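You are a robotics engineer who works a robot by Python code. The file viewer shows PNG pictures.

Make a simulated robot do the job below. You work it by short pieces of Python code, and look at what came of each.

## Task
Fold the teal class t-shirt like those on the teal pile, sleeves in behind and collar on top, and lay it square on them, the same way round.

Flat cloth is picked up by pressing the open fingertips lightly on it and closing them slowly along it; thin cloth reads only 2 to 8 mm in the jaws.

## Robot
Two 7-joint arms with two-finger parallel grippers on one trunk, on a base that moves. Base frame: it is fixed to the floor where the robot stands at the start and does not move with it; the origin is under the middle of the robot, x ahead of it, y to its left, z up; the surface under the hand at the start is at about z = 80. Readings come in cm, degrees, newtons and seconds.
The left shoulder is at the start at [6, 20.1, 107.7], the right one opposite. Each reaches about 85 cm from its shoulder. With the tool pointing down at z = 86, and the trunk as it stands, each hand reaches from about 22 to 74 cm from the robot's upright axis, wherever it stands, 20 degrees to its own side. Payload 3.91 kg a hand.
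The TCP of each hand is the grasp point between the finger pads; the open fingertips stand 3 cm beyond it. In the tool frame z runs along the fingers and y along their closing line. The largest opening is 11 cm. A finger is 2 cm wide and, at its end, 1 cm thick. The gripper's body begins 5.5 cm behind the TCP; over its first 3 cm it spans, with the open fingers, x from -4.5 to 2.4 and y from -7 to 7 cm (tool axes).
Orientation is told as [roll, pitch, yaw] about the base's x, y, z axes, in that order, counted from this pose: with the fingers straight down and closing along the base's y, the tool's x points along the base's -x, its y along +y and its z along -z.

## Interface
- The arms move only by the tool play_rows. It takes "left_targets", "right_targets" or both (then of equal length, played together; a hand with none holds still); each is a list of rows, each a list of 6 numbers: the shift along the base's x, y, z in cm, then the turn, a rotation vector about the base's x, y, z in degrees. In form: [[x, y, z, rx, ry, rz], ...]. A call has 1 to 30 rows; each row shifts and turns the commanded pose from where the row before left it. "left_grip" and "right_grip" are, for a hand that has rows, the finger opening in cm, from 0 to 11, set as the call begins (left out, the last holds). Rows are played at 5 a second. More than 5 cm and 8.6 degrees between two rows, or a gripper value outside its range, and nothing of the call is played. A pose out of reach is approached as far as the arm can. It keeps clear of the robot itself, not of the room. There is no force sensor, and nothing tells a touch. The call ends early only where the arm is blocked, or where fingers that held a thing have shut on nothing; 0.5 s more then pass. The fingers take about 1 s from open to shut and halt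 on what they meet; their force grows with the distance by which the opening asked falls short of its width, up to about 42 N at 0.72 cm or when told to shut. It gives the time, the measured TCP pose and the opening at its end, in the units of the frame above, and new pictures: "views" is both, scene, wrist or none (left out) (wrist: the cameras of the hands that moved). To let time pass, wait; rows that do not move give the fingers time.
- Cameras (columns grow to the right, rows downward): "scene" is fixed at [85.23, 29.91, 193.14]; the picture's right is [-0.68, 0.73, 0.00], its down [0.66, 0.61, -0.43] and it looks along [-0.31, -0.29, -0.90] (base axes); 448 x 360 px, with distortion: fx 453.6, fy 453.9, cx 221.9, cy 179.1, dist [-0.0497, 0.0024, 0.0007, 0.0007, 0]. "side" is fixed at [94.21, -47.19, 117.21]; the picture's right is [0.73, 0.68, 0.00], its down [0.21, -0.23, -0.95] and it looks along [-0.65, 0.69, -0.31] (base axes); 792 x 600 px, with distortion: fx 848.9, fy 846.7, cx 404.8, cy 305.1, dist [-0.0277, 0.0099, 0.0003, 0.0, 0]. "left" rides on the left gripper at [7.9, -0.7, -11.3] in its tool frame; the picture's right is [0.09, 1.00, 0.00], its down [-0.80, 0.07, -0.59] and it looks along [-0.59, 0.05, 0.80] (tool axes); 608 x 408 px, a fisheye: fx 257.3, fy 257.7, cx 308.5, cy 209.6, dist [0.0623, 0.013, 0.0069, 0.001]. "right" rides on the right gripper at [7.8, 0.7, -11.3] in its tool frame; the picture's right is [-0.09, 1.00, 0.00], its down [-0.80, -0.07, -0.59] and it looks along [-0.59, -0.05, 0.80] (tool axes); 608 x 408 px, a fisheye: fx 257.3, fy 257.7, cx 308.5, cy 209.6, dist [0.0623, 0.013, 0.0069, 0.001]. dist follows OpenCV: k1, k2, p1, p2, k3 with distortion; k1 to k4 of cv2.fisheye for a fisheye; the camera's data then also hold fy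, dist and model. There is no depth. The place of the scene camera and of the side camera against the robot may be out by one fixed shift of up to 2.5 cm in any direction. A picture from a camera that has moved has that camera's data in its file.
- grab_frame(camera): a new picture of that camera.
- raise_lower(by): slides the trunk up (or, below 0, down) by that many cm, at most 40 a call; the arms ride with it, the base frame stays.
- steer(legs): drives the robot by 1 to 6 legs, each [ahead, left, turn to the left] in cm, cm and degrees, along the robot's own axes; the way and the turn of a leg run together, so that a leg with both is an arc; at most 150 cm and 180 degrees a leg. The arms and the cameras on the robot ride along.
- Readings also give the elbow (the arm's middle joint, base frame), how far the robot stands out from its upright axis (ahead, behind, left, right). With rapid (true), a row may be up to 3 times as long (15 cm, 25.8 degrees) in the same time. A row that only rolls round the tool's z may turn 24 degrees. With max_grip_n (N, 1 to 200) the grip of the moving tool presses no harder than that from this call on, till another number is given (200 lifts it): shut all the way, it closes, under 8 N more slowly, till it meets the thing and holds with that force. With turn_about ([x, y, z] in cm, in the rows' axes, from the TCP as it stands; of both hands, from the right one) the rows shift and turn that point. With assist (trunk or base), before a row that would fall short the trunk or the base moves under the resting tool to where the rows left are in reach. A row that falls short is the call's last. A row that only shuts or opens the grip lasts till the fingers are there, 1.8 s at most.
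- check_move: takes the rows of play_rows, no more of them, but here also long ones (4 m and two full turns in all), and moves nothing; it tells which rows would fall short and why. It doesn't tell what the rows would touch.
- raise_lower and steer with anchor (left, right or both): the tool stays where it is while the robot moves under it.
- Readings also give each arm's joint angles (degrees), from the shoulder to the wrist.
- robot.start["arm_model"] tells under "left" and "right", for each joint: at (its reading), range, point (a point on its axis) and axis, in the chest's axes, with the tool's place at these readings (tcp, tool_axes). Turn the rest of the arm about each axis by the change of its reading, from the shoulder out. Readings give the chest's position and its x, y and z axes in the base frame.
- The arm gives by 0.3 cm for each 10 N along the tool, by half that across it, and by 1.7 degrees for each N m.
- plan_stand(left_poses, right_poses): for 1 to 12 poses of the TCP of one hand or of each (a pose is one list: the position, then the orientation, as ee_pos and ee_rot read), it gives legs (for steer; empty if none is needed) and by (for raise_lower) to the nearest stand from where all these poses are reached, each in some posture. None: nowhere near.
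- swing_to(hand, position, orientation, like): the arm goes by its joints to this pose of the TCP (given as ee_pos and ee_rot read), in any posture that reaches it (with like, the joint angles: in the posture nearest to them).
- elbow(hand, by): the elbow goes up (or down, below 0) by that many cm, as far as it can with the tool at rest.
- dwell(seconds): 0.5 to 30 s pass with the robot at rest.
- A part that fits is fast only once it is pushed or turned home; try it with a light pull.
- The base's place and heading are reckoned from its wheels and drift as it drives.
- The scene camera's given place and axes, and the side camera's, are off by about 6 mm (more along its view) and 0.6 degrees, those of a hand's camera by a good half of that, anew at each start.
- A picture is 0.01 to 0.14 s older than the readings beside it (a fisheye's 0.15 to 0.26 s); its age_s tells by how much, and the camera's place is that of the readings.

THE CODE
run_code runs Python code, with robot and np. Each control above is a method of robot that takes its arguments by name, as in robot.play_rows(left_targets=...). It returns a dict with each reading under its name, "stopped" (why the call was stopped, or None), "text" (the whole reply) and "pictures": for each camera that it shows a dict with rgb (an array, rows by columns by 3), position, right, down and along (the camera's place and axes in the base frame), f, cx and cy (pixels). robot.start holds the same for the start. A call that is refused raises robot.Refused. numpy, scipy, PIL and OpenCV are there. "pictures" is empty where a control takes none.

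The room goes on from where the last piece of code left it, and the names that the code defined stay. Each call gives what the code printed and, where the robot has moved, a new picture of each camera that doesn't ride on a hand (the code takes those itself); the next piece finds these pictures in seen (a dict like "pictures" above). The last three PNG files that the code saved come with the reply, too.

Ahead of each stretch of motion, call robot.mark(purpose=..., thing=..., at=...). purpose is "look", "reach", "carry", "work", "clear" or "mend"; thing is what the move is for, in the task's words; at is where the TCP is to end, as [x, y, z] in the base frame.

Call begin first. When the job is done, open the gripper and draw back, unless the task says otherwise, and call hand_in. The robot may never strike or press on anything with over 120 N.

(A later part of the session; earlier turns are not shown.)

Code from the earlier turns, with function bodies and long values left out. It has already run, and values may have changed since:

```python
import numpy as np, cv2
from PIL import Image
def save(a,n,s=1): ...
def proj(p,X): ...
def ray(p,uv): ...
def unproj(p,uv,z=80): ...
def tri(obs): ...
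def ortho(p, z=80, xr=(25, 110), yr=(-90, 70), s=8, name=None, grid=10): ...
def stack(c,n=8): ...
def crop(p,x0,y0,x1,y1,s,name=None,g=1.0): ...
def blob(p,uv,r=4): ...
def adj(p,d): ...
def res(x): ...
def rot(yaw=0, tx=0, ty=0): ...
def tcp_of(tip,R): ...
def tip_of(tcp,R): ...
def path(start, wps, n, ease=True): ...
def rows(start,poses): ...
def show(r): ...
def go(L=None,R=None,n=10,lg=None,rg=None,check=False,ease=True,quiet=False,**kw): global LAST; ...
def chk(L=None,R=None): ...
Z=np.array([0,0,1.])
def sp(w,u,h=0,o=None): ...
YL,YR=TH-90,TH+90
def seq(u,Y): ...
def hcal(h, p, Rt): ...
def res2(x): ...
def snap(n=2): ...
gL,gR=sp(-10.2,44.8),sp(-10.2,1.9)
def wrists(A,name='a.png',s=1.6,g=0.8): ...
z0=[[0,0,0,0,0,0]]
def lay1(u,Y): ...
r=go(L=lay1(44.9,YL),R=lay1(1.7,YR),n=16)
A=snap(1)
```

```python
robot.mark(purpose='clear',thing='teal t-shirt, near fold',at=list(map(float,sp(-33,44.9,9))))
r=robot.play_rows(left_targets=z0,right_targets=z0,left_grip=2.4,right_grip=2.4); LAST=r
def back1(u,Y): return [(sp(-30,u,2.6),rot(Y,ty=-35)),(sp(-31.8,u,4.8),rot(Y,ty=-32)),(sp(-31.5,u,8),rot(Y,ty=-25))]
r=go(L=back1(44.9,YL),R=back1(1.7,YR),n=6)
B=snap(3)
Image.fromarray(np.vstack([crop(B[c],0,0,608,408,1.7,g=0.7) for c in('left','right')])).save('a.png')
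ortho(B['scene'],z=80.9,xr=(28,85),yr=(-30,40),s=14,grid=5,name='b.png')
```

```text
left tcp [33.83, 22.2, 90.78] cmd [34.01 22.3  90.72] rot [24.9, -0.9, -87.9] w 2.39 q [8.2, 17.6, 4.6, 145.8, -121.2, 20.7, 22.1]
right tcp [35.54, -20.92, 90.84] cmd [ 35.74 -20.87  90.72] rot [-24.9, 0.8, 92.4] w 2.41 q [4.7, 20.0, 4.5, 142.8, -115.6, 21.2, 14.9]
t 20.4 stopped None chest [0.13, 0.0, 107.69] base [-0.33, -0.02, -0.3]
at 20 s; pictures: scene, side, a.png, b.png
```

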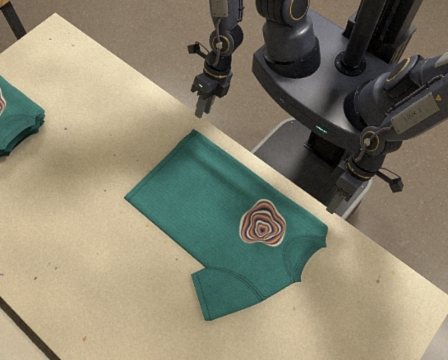

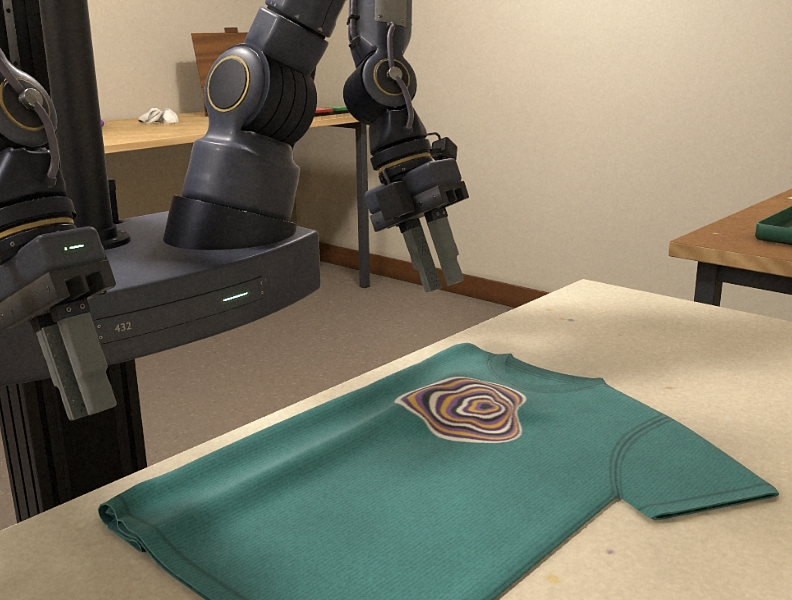

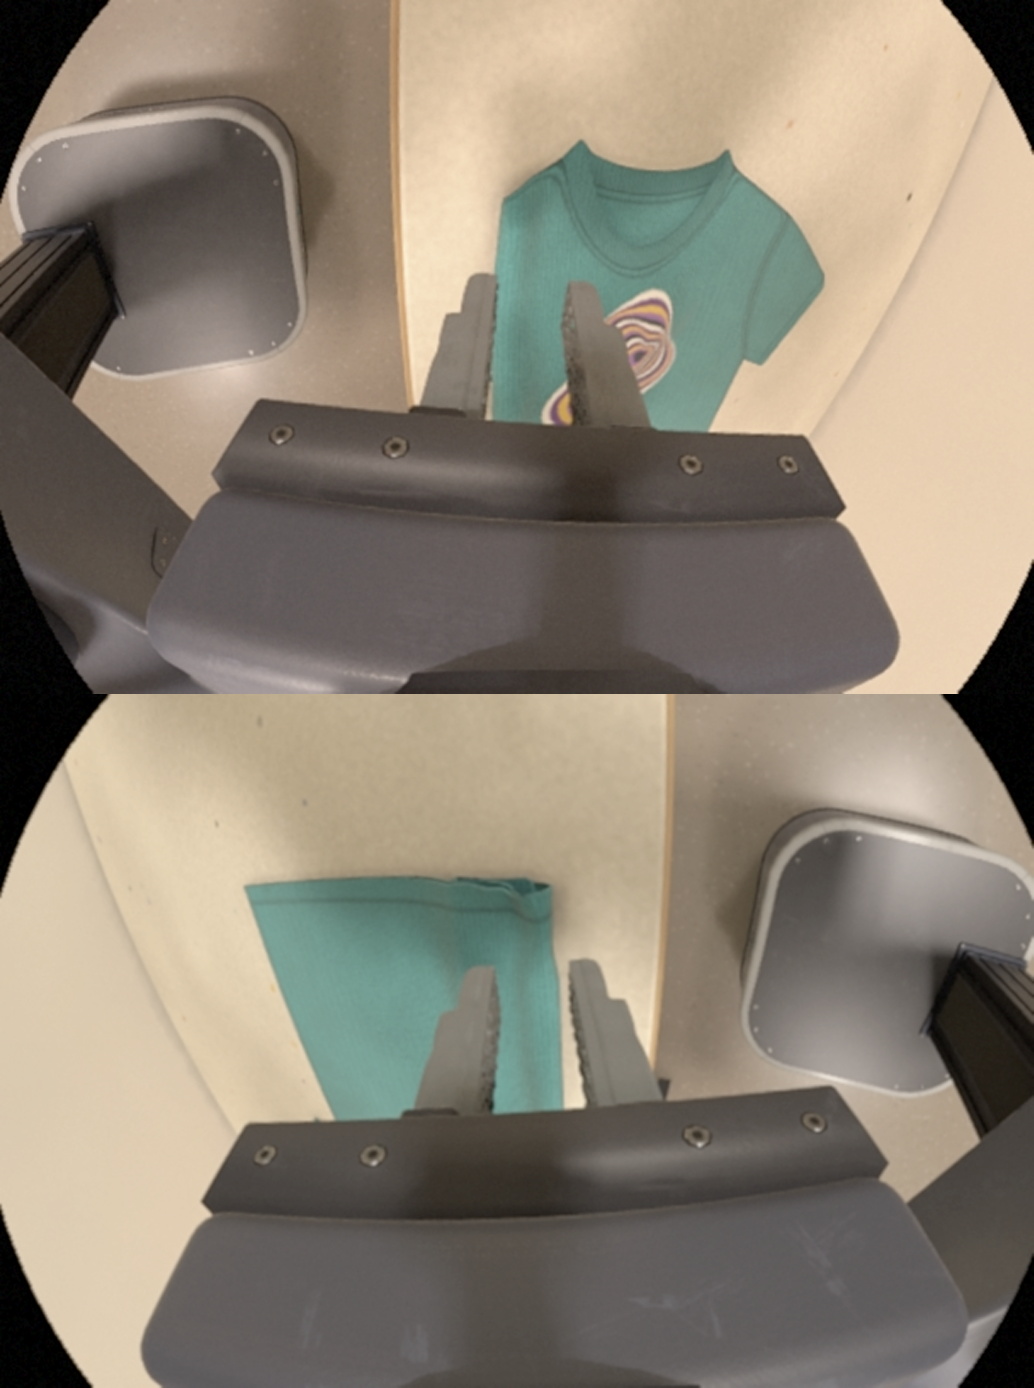

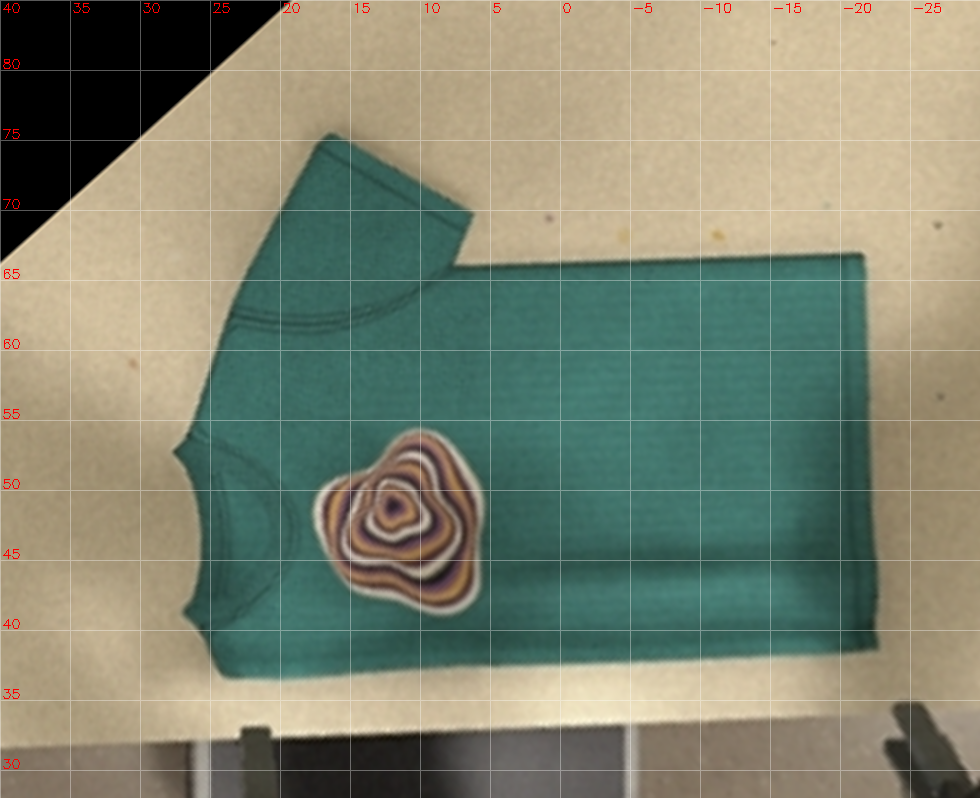

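```python
print('leg foot',unproj(B['right'],[(670/1.7,(1080-694)/1.7),(660/1.7,(1080-694)/1.7)],0).round(1))
for a,b in [((238,131),(755,1009-694+0)),]: pass
print('screw',tri([(B['left'],(237/1.7,131/1.7)),(B['right'],(770/1.7,(1050-694)/1.7))]))
print('screw',tri([(B['left'],(290/1.7,324/1.7)),(B['right'],(797/1.7,(860-694)/1.7))]))
Image.fromarray(np.hstack([ortho(B['left'],z=22,xr=(-35,45),yr=(-40,40),s=7),ortho(B['right'],z=22,xr=(-35,45),yr=(-40,40),s=7)])).save('a.png')
crop(B['right'],360,200,430,260,10,'b.png',g=0.7)
TH=1.8
U=np.array([-np.sin(np.radians(TH)),np.cos(np.radians(TH)),0]); W=np.array([U[1],-U[0],0])
O=np.array([48.77,-22.3,80.0]); YL,YR=TH-90,TH+90
def seq(u,Y): return [(sp(w,u,h),rot(Y,ty=t)) for w,h,t in[(-5,9,-12),(10.2,4,0),(10.2,0,0),(7.9,0,0),(1,10,0),(-7.5,17.3,0),(-2,12,12),(2.4,7.3,22),(7.8,1.8,30),(10.3,2.7,28),(11.8,5,22),(11,8,12)]]
chk(seq(44.45,YL),seq(1.8,YR))
```

```text
leg foot [[35.4 53.9  0. ]
 [38.2 54.8  0. ]]
screw (array([16.04370246, 19.79965144, 25.82570763]), [np.float64(0.009114887067525178), np.float64(0.009114887067531198)])
screw (array([ 19.90479825, -15.72120179,  25.80860405]), [np.float64(0.0042688644757157045), np.float64(0.004268864475708209)])
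every row is in reach
at 20 s; pictures: scene, side, a.png, b.png
```

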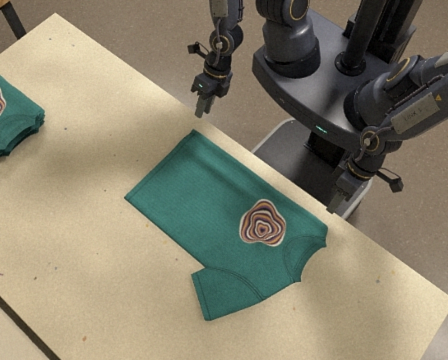

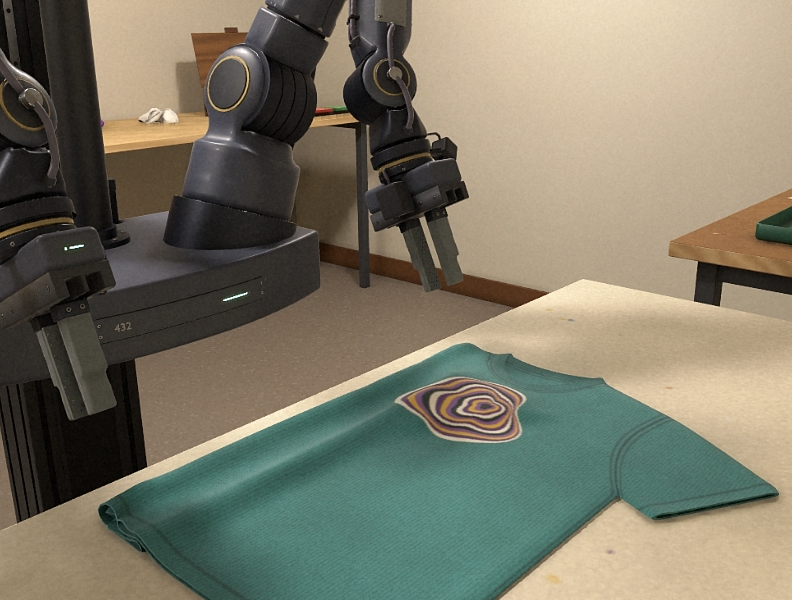

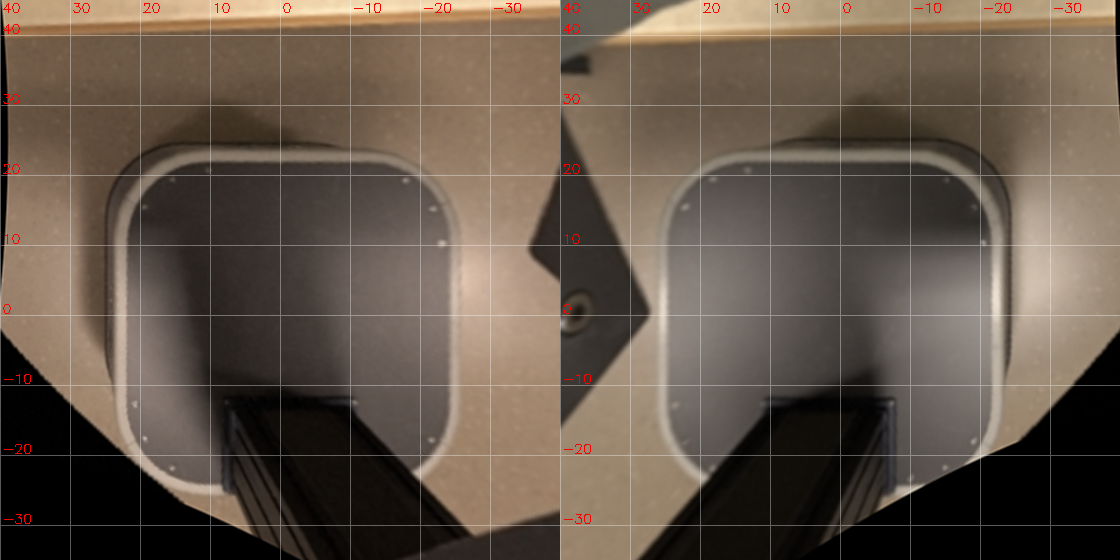

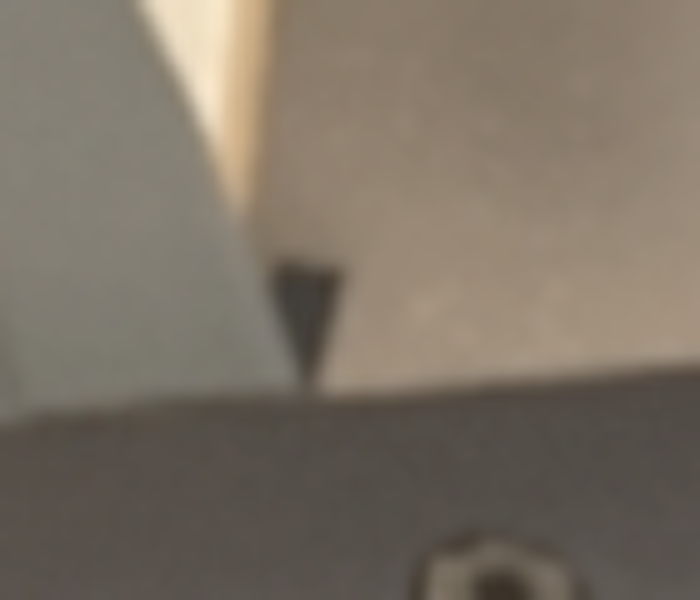

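```python
gL,gR=sp(10.2,44.45),sp(10.2,1.8)
robot.mark(purpose='reach',thing='teal t-shirt, far fold line at shoulder and hem',at=list(map(float,gL+3*Z)))
def app(u,Y): return [(sp(-3,u,9.5),rot(Y,ty=-12)),(sp(8,u,6.5),rot(Y,ty=-2)),(sp(10.2,u,2.5),rot(Y))]
r=go(L=app(44.45,YL),R=app(1.8,YR),n=12,lg=5,rg=5)
A=snap(1)
Image.fromarray(np.hstack([ortho(A['left'],z=80.8,xr=(33,80),yr=(5,35),s=20,grid=5),ortho(A['right'],z=80.6,xr=(33,80),yr=(-35,-5),s=20,grid=5)])).save('b.png')
```

```text
left tcp [57.34, 22.41, 85.55] cmd [57.57 22.45 85.5 ] rot [-0.2, -0.2, -88.5] w 4.99 q [10.6, 55.0, 12.9, 76.3, -38.1, 54.8, -67.7]
right tcp [58.7, -20.22, 85.61] cmd [ 58.91 -20.18  85.5 ] rot [0.1, -0.2, 92.0] w 5.01 q [8.2, 57.6, 13.2, 72.5, -37.9, 56.7, -70.0]
t 23.3 stopped None chest [0.32, 0.01, 107.71] base [-0.33, -0.02, -0.3]
at 23 s; pictures: scene, side, b.png
```

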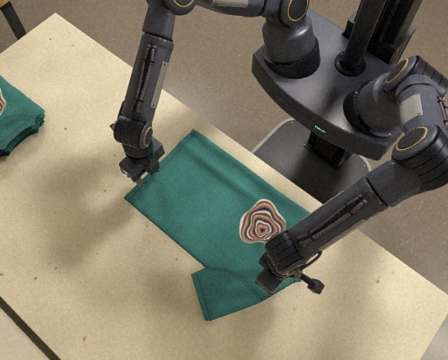

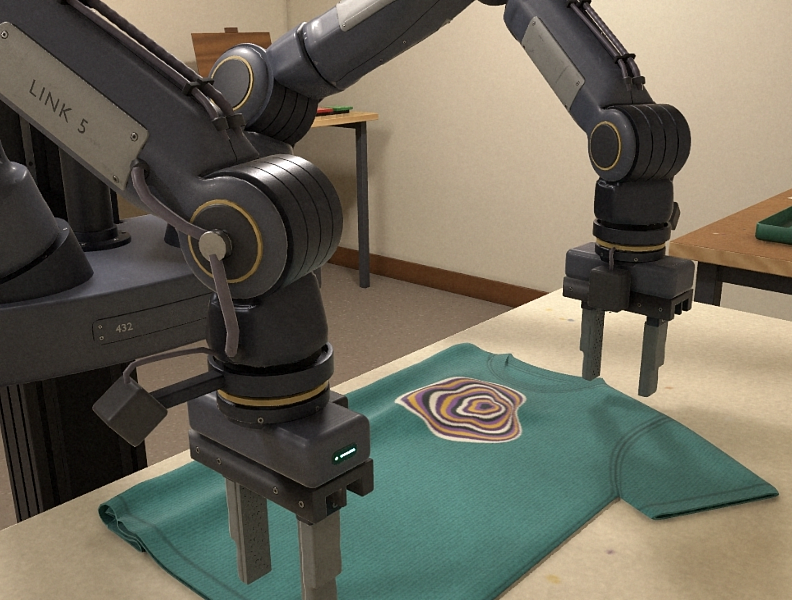

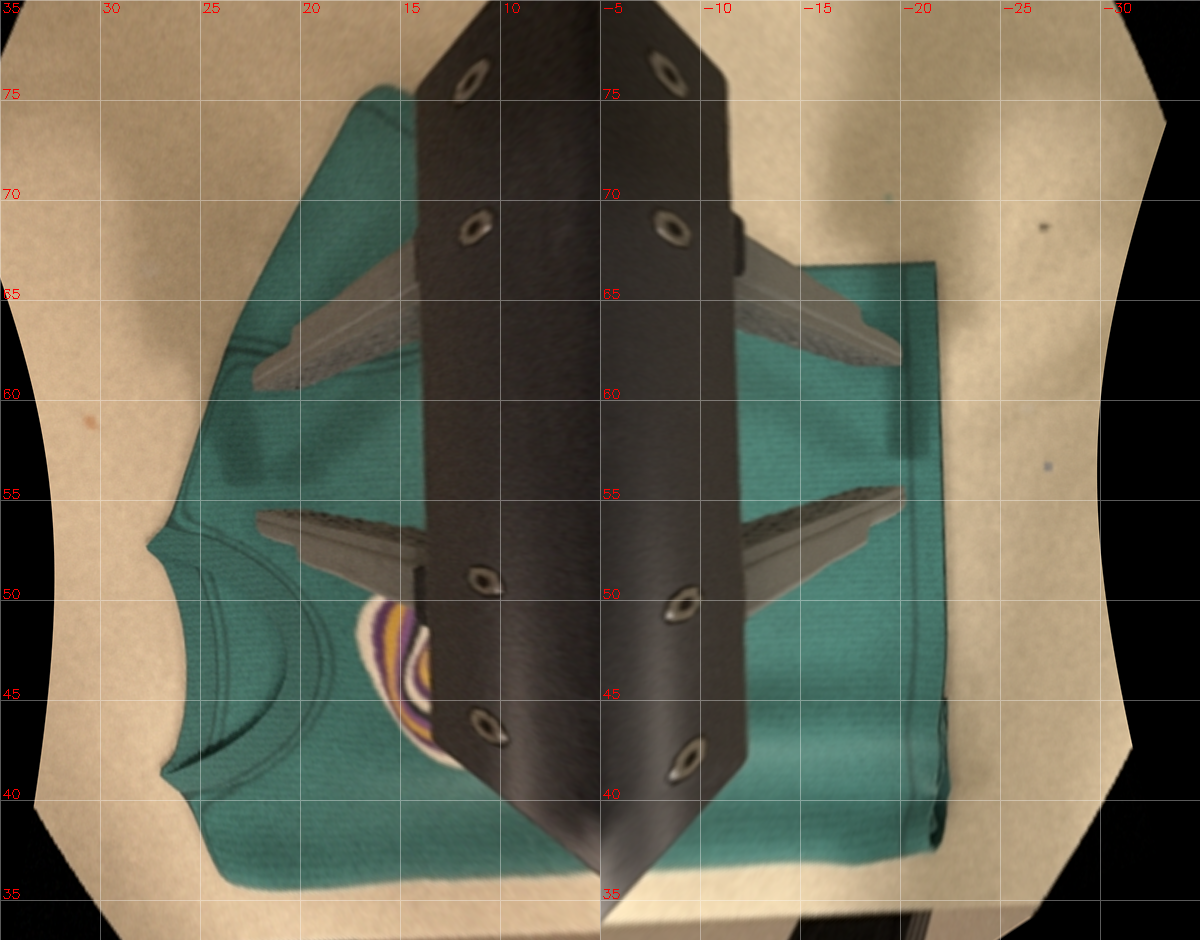

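```python
r=go(L=[(sp(10.25,44.45,0),rot(YL))],R=[(sp(10.2,1.8,0),rot(YR))],n=4)
robot.mark(purpose='work',thing='teal t-shirt, pinch the far fold line',at=list(map(float,sp(8,44.45,3))))
r=go(L=[(sp(8.05,44.45,0),rot(YL))],R=[(sp(8.0,1.8,0),rot(YR))],n=8,lg=0,rg=0,max_grip_n=7,ease=False)
A=snap(1); wrists(A)
```

```text
left tcp [57.4, 22.45, 83.28] cmd [57.62 22.45 83.  ] rot [0.0, -0.2, -88.5] w 4.98 q [11.0, 57.7, 12.0, 75.6, -39.0, 52.5, -67.4]
right tcp [58.67, -20.22, 83.32] cmd [ 58.91 -20.18  83.  ] rot [-0.1, -0.3, 92.0] w 5.01 q [8.6, 60.1, 12.4, 72.1, -38.7, 54.2, -69.6]
t 24.5 stopped None chest [0.21, 0.01, 107.74] base [-0.33, -0.02, -0.3]
left tcp [55.32, 22.34, 83.29] cmd [55.42 22.38 83.  ] rot [0.3, -0.1, -88.3] w 2.18 q [11.0, 54.9, 11.1, 81.7, -39.8, 49.1, -65.0]
right tcp [56.57, -20.31, 83.32] cmd [ 56.71 -20.25  83.  ] rot [-0.1, -0.1, 91.7] w 2.81 q [8.6, 57.3, 11.5, 78.2, -39.4, 51.2, -67.2]
t 26.6 stopped None chest [0.23, -0.0, 107.71] base [-0.33, -0.02, -0.3]
at 27 s; pictures: scene, side, a.png
```

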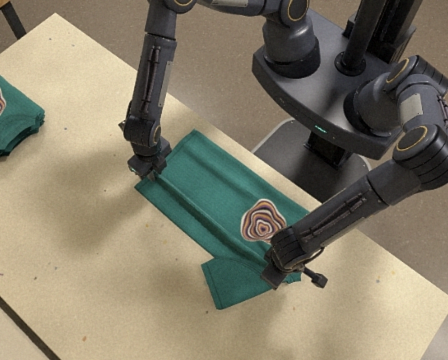

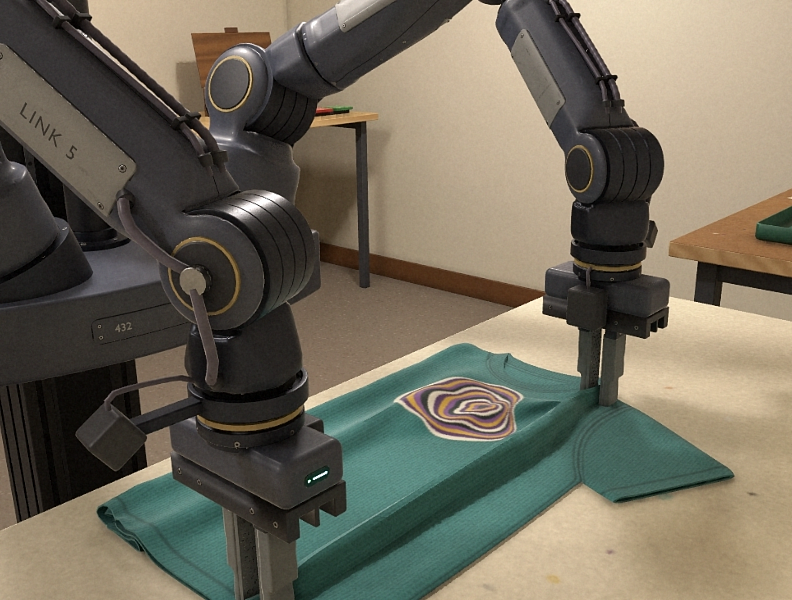

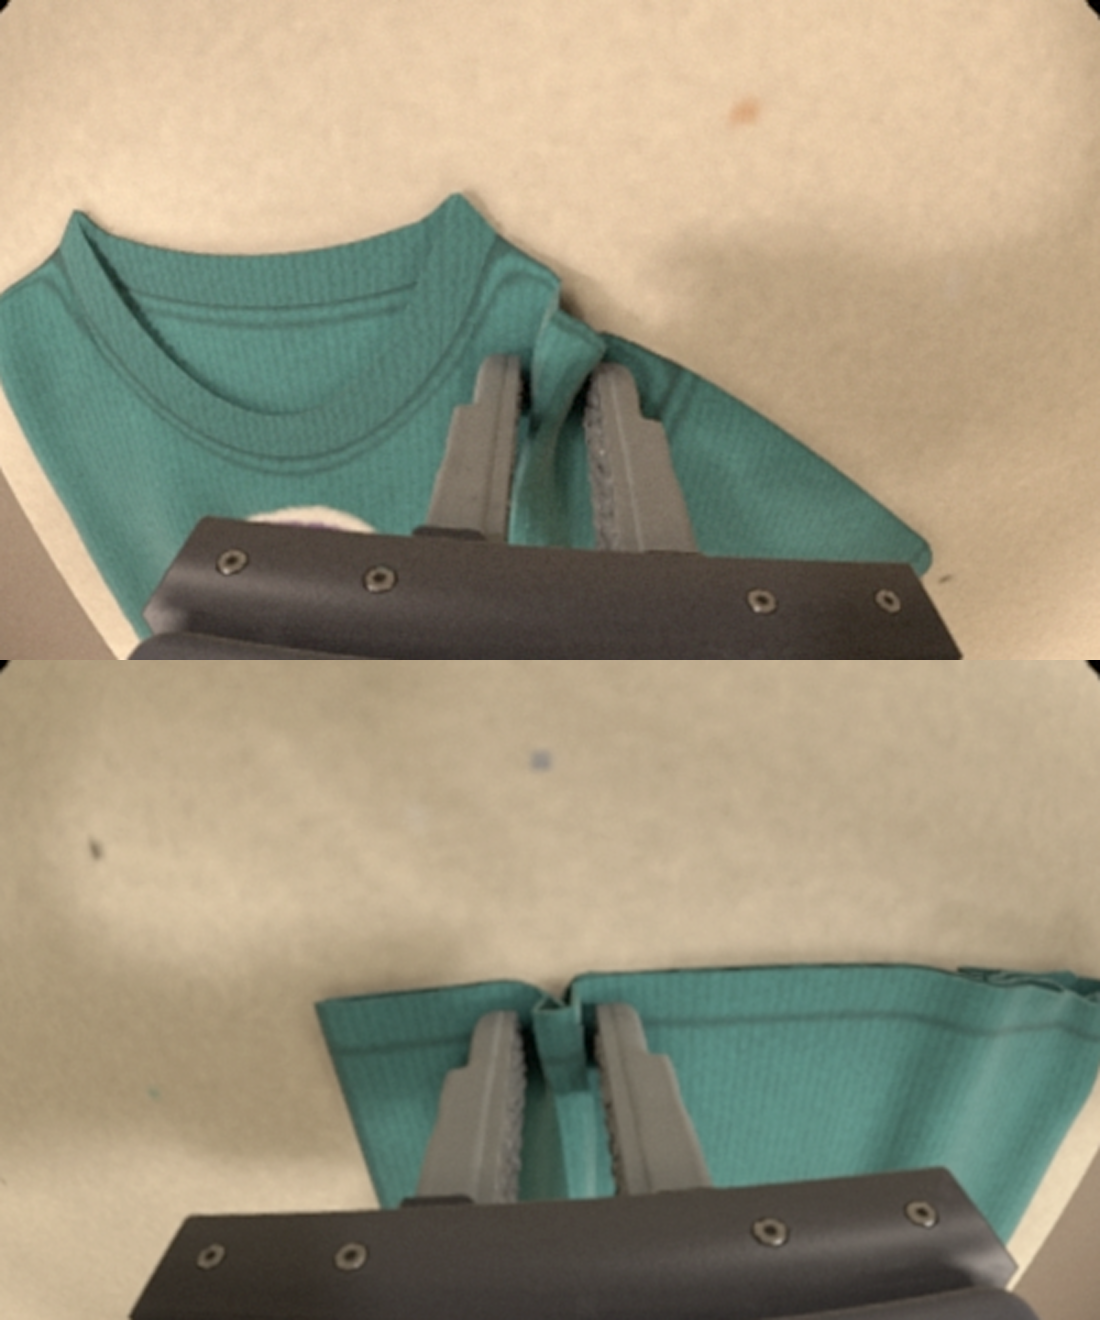

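```python
r=robot.play_rows(left_targets=z0,right_targets=z0,left_grip=0,right_grip=0,max_grip_n=25); LAST=r; show(r)
A=snap(1); wrists(A)
ortho(A['scene'],z=80.9,xr=(28,85),yr=(-30,40),s=14,grid=5,name='b.png')
```

```text
left tcp [55.3, 22.34, 83.3] cmd [55.42 22.38 83.  ] rot [0.3, -0.2, -88.5] w 0.42 q [11.0, 54.9, 11.2, 81.8, -39.8, 49.1, -65.3]
right tcp [56.52, -20.33, 83.34] cmd [ 56.71 -20.25  83.  ] rot [0.1, -0.2, 92.0] w 0.4 q [8.8, 57.3, 11.7, 78.2, -39.3, 51.4, -67.8]
t 29.6 stopped None chest [0.22, -0.0, 107.71] base [-0.33, -0.02, -0.3]
at 30 s; pictures: scene, side, a.png, b.png
```

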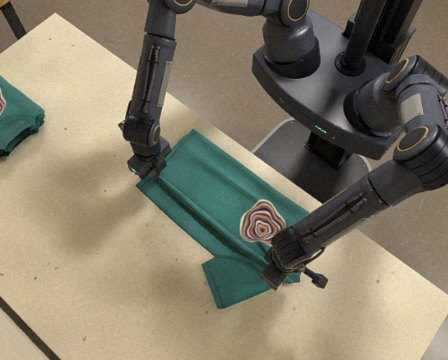

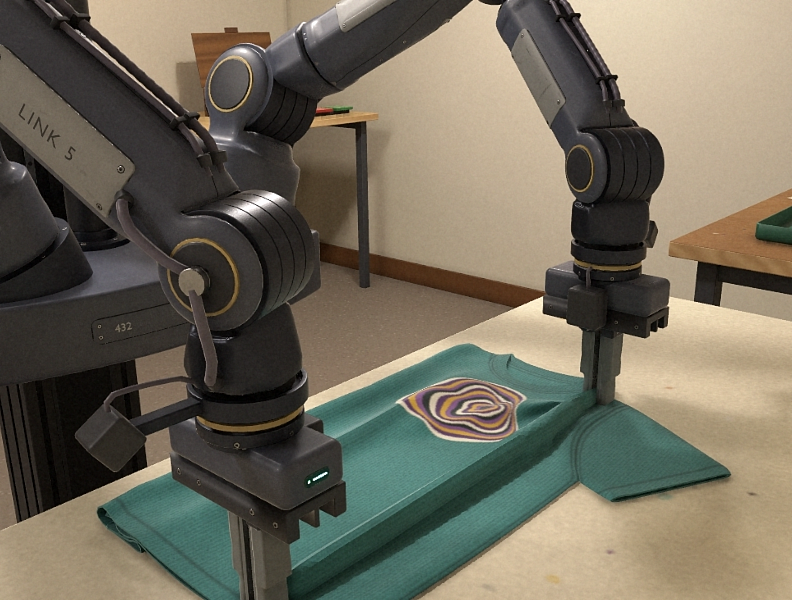

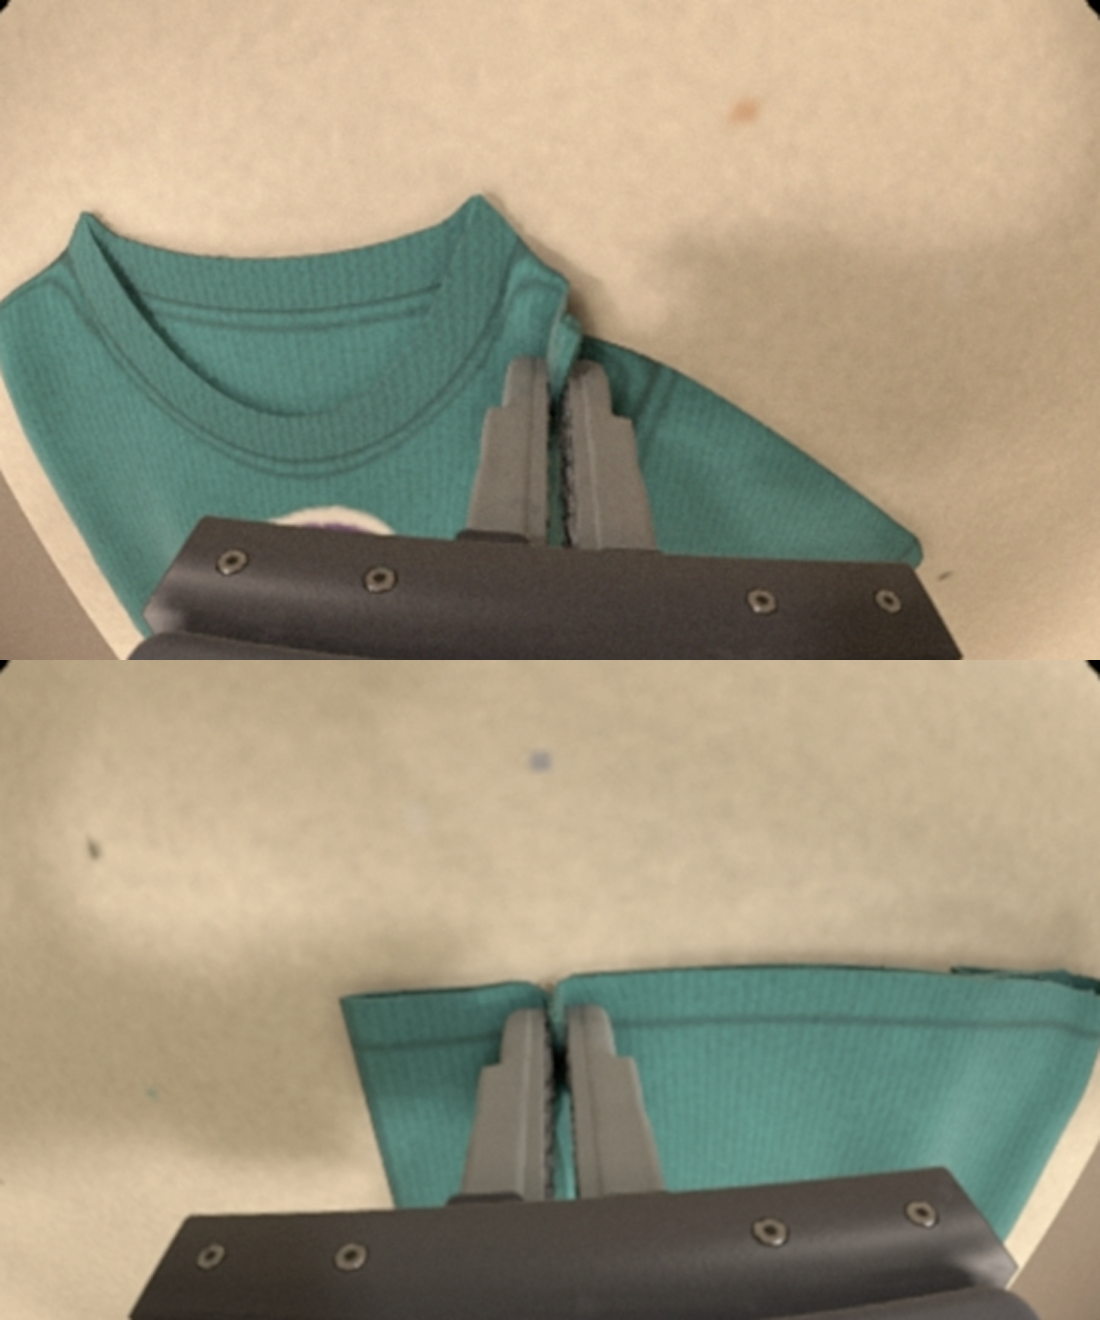

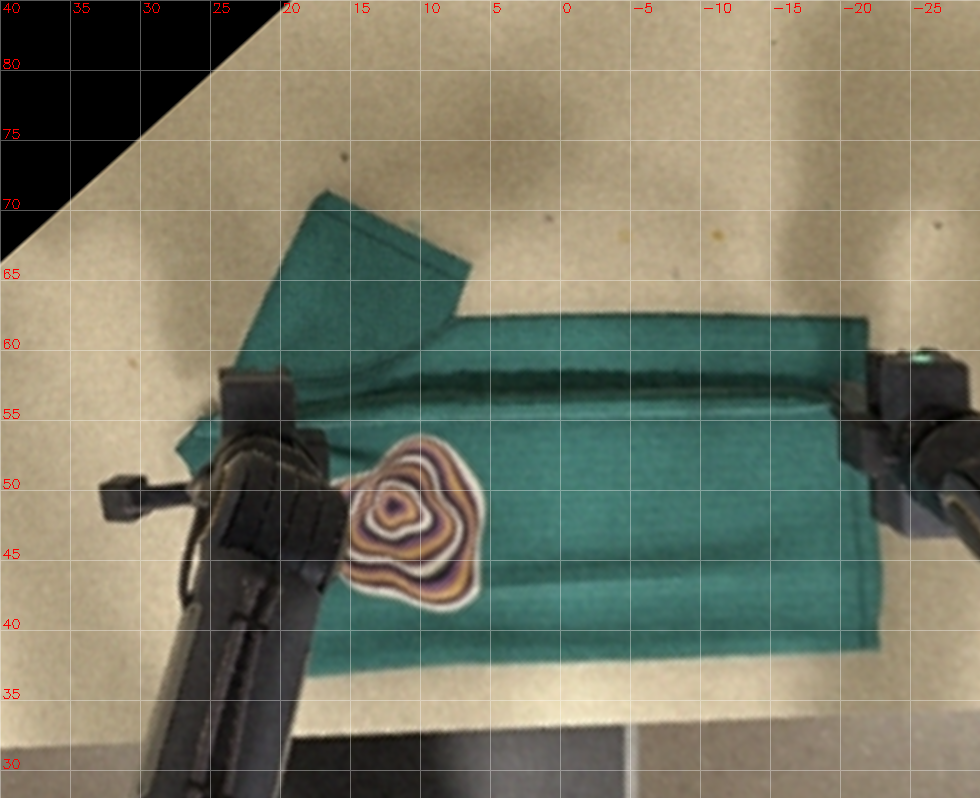

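```python
robot.mark(purpose='work',thing='teal t-shirt, fold the far side and sleeve in behind',at=list(map(float,sp(9.3,44.45,4.4))))
def lift2(u,Y): return [(sp(w,u,h),rot(Y)) for w,h in[(6.6,2.8),(2.7,8.3),(-2,13.4),(-6.8,17.2)]]
r=go(L=lift2(44.55,YL),R=lift2(1.65,YR),n=14)
A=snap(1); wrists(A)
```

```text
left tcp [40.41, 21.92, 100.19] cmd [ 40.57  22.01 100.2 ] rot [0.2, -0.2, -88.5] w 0.4 q [10.1, 17.6, 17.4, 111.6, -30.0, 57.5, -64.1]
right tcp [41.7, -20.92, 100.29] cmd [ 41.92 -20.86 100.2 ] rot [0.2, -0.3, 92.0] w 0.39 q [8.6, 20.1, 17.6, 108.7, -30.2, 59.0, -66.4]
t 32.9 stopped None chest [0.18, -0.0, 107.7] base [-0.33, -0.02, -0.3]
at 34 s; pictures: scene, side, a.png
```

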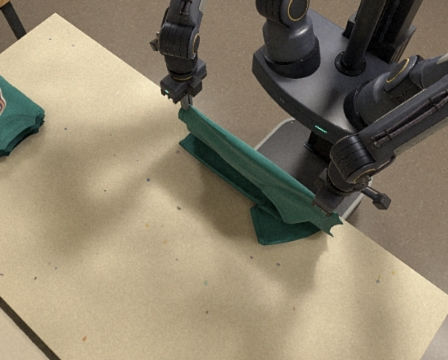

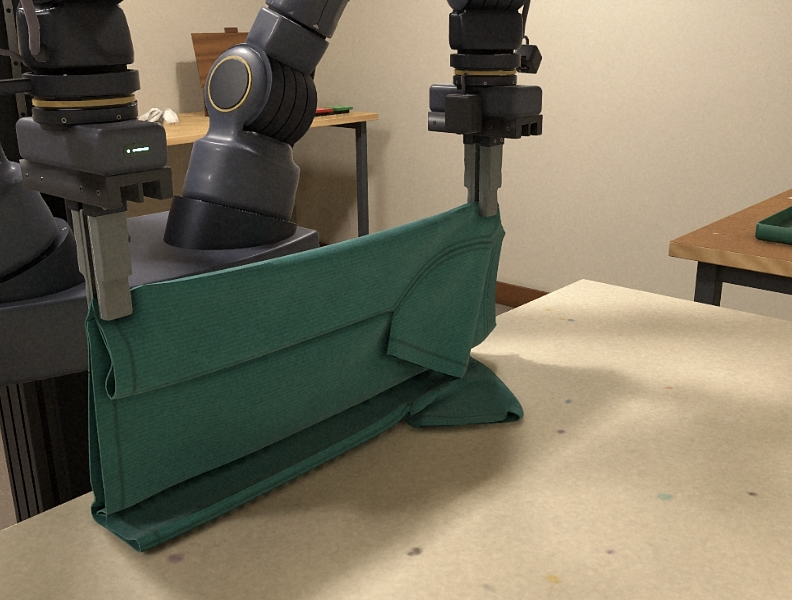

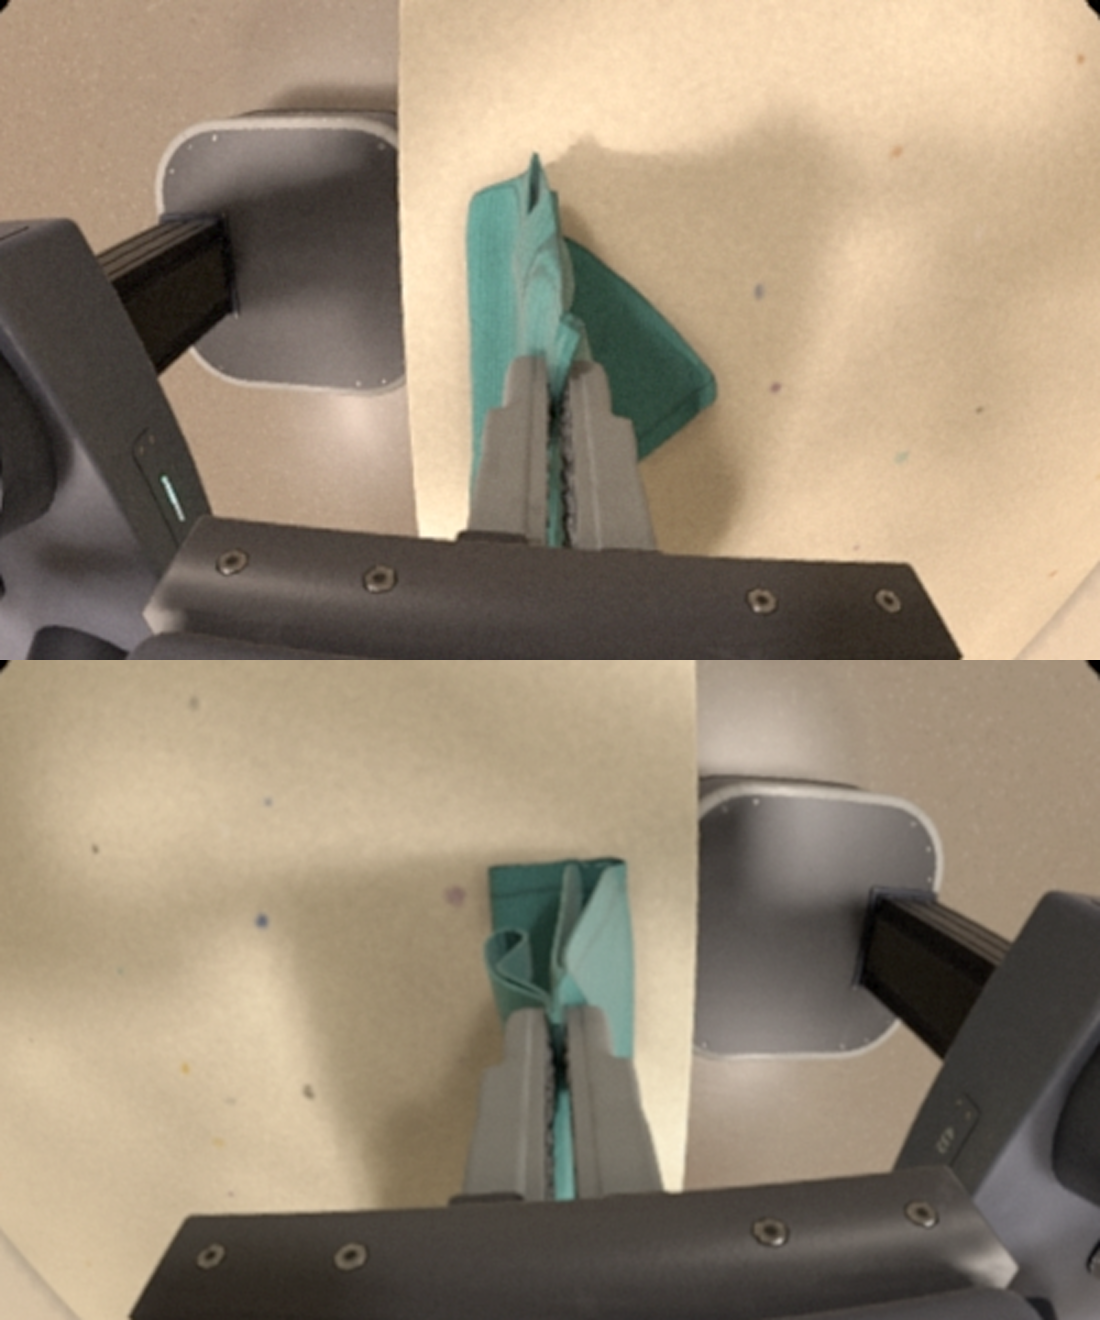

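```python
A=snap(3)
crop(A['scene'],170,90,360,260,6,'a.png',g=0.65)
crop(A['side'],330,180,560,440,4,'b.png',g=0.7)
for uv in[(467,377),(388,353),(392,312),(112,399),(143,549),(523,415),(410,425)]:
    d=ray(A['side'],uv)[0]; print(uv,[ (A['side']['position']+d*(x-A['side']['position'][0])/d[0]).round(1).tolist() for x in (41,43,45)], unproj(A['side'],uv,80.6).round(1))
```

```text
(467, 377) [[41.0, 19.3, 79.9], [43.0, 16.7, 81.3], [45.0, 14.2, 82.7]] [[41.9 18.1 80.6]]
(388, 353) [[41.0, 7.0, 86.3], [43.0, 4.9, 87.5], [45.0, 2.8, 88.6]] [[31.1 17.1 80.6]]
(392, 312) [[41.0, 7.5, 90.4], [43.0, 5.4, 91.4], [45.0, 3.3, 92.4]] [[21.6 27.7 80.6]]
(112, 399) [[41.0, -21.3, 91.0], [43.0, -22.3, 92.0], [45.0, -23.3, 93.0]] [[ 19.9 -10.8  80.6]]
(143, 549) [[41.0, -20.2, 77.9], [43.0, -21.2, 79.4], [45.0, -22.3, 80.8]] [[ 44.7 -22.1  80.6]]
(523, 415) [[41.0, 30.4, 71.4], [43.0, 27.4, 73.2], [45.0, 24.5, 74.9]] [[51.6 14.7 80.6]]
(410, 425) [[41.0, 10.2, 77.5], [43.0, 8.0, 79.0], [45.0, 5.8, 80.5]] [[45.2  5.6 80.6]]
at 34 s; pictures: a.png, b.png
```

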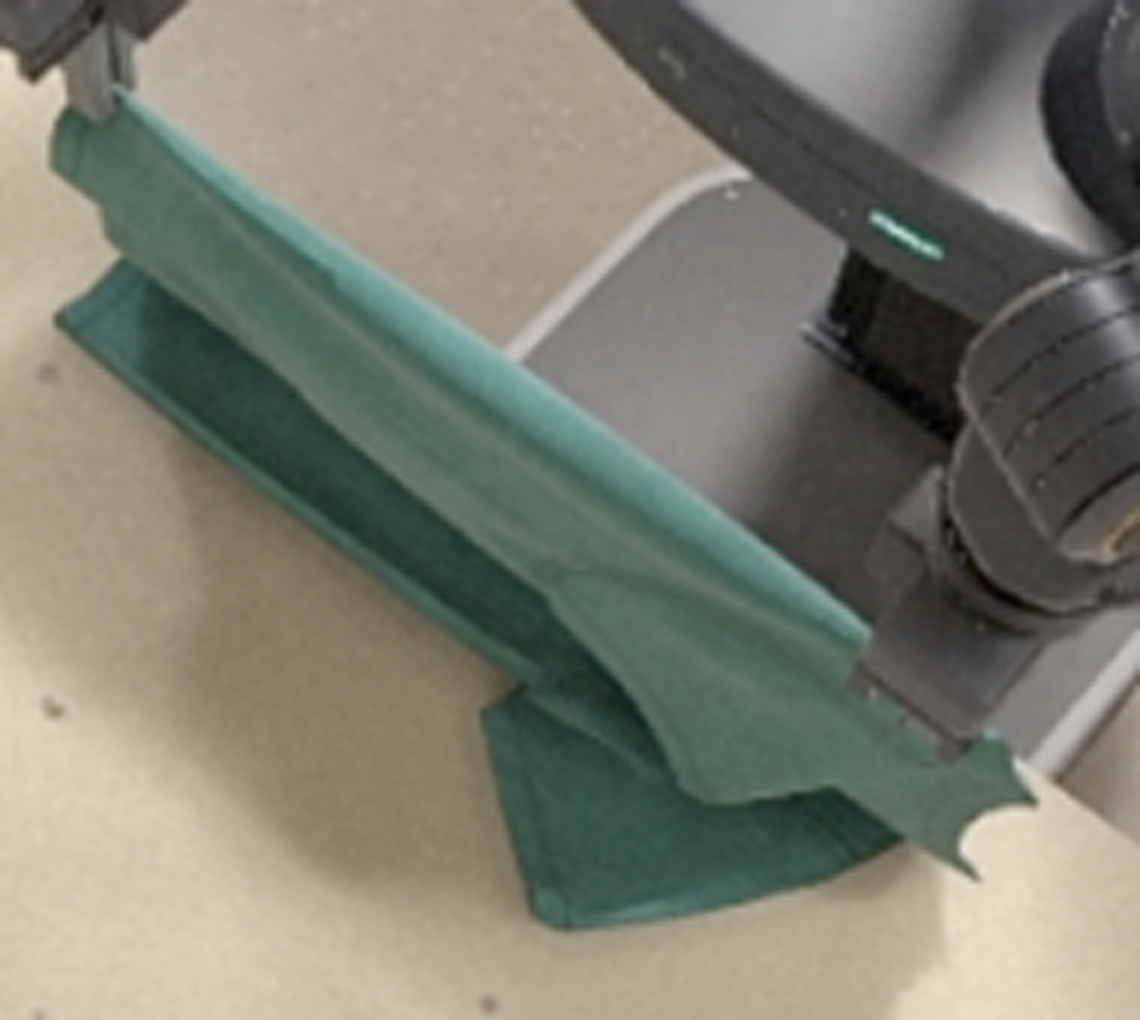

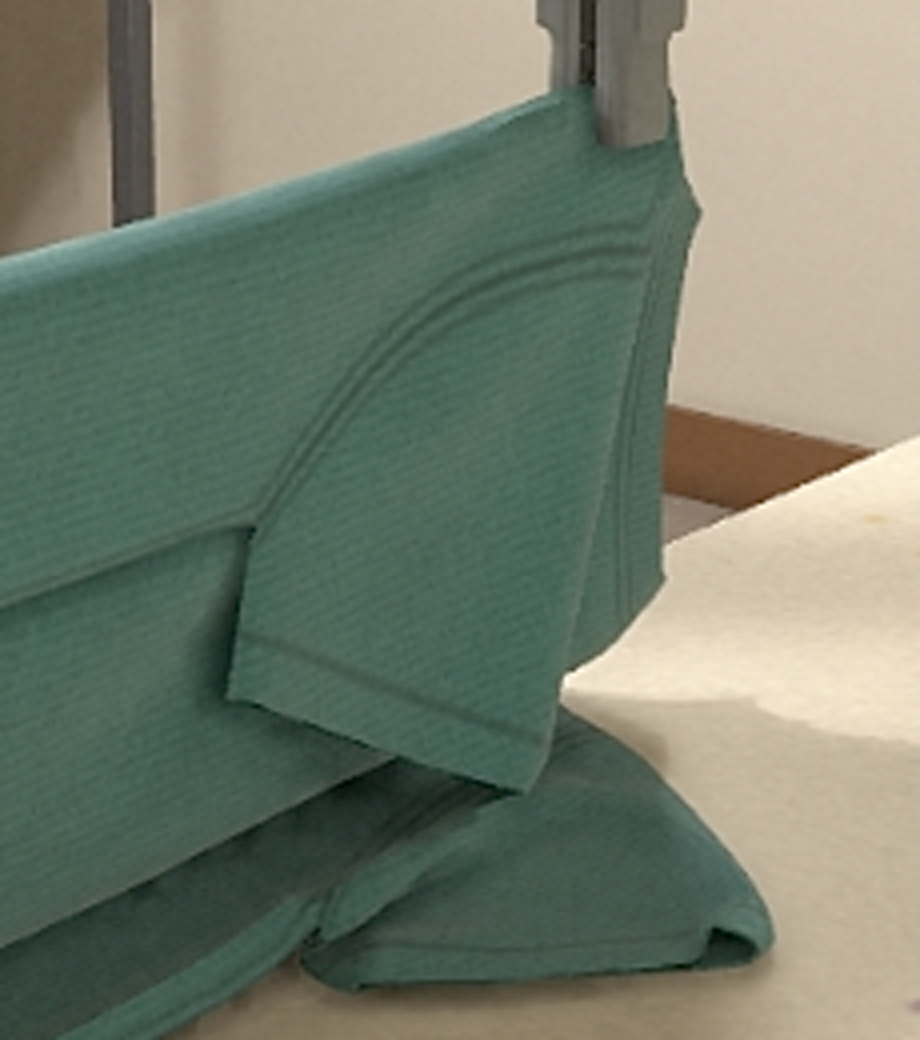

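```python
print(tri([(A['scene'],(286.3,223.2)),(A['side'],(461.4,378.3))]))
r=go(L=[(sp(-8.4,44.7,17.7),rot(YL,ty=20))],R=[(sp(-8.2,1.5,17.3),rot(YR,ty=20))],n=5)
A=snap(2); wrists(A)
a=crop(A['scene'],200,130,360,260,4,g=0.65); b=crop(A['side'],330,180,560,440,2,g=0.7)
Image.fromarray(np.hstack([a,b])).save('b.png')
```

```text
(array([43.34671441, 15.54404699, 81.62444815]), [np.float64(0.11353791729716983), np.float64(0.11353791729718439)])
left tcp [39.83, 22.05, 100.56] cmd [ 40.    22.11 100.52] rot [-20.1, 0.5, -88.4] w 0.4 q [9.3, 27.7, 16.7, 98.5, -24.0, 79.7, -67.9]
right tcp [41.37, -21.1, 100.25] cmd [ 41.55 -21.06 100.12] rot [20.0, -0.8, 91.7] w 0.36 q [8.0, 30.5, 16.8, 95.3, -24.3, 80.4, -70.4]
t 35.4 stopped None chest [0.2, -0.01, 107.71] base [-0.33, -0.02, -0.3]
at 36 s; pictures: scene, side, a.png, b.png
```

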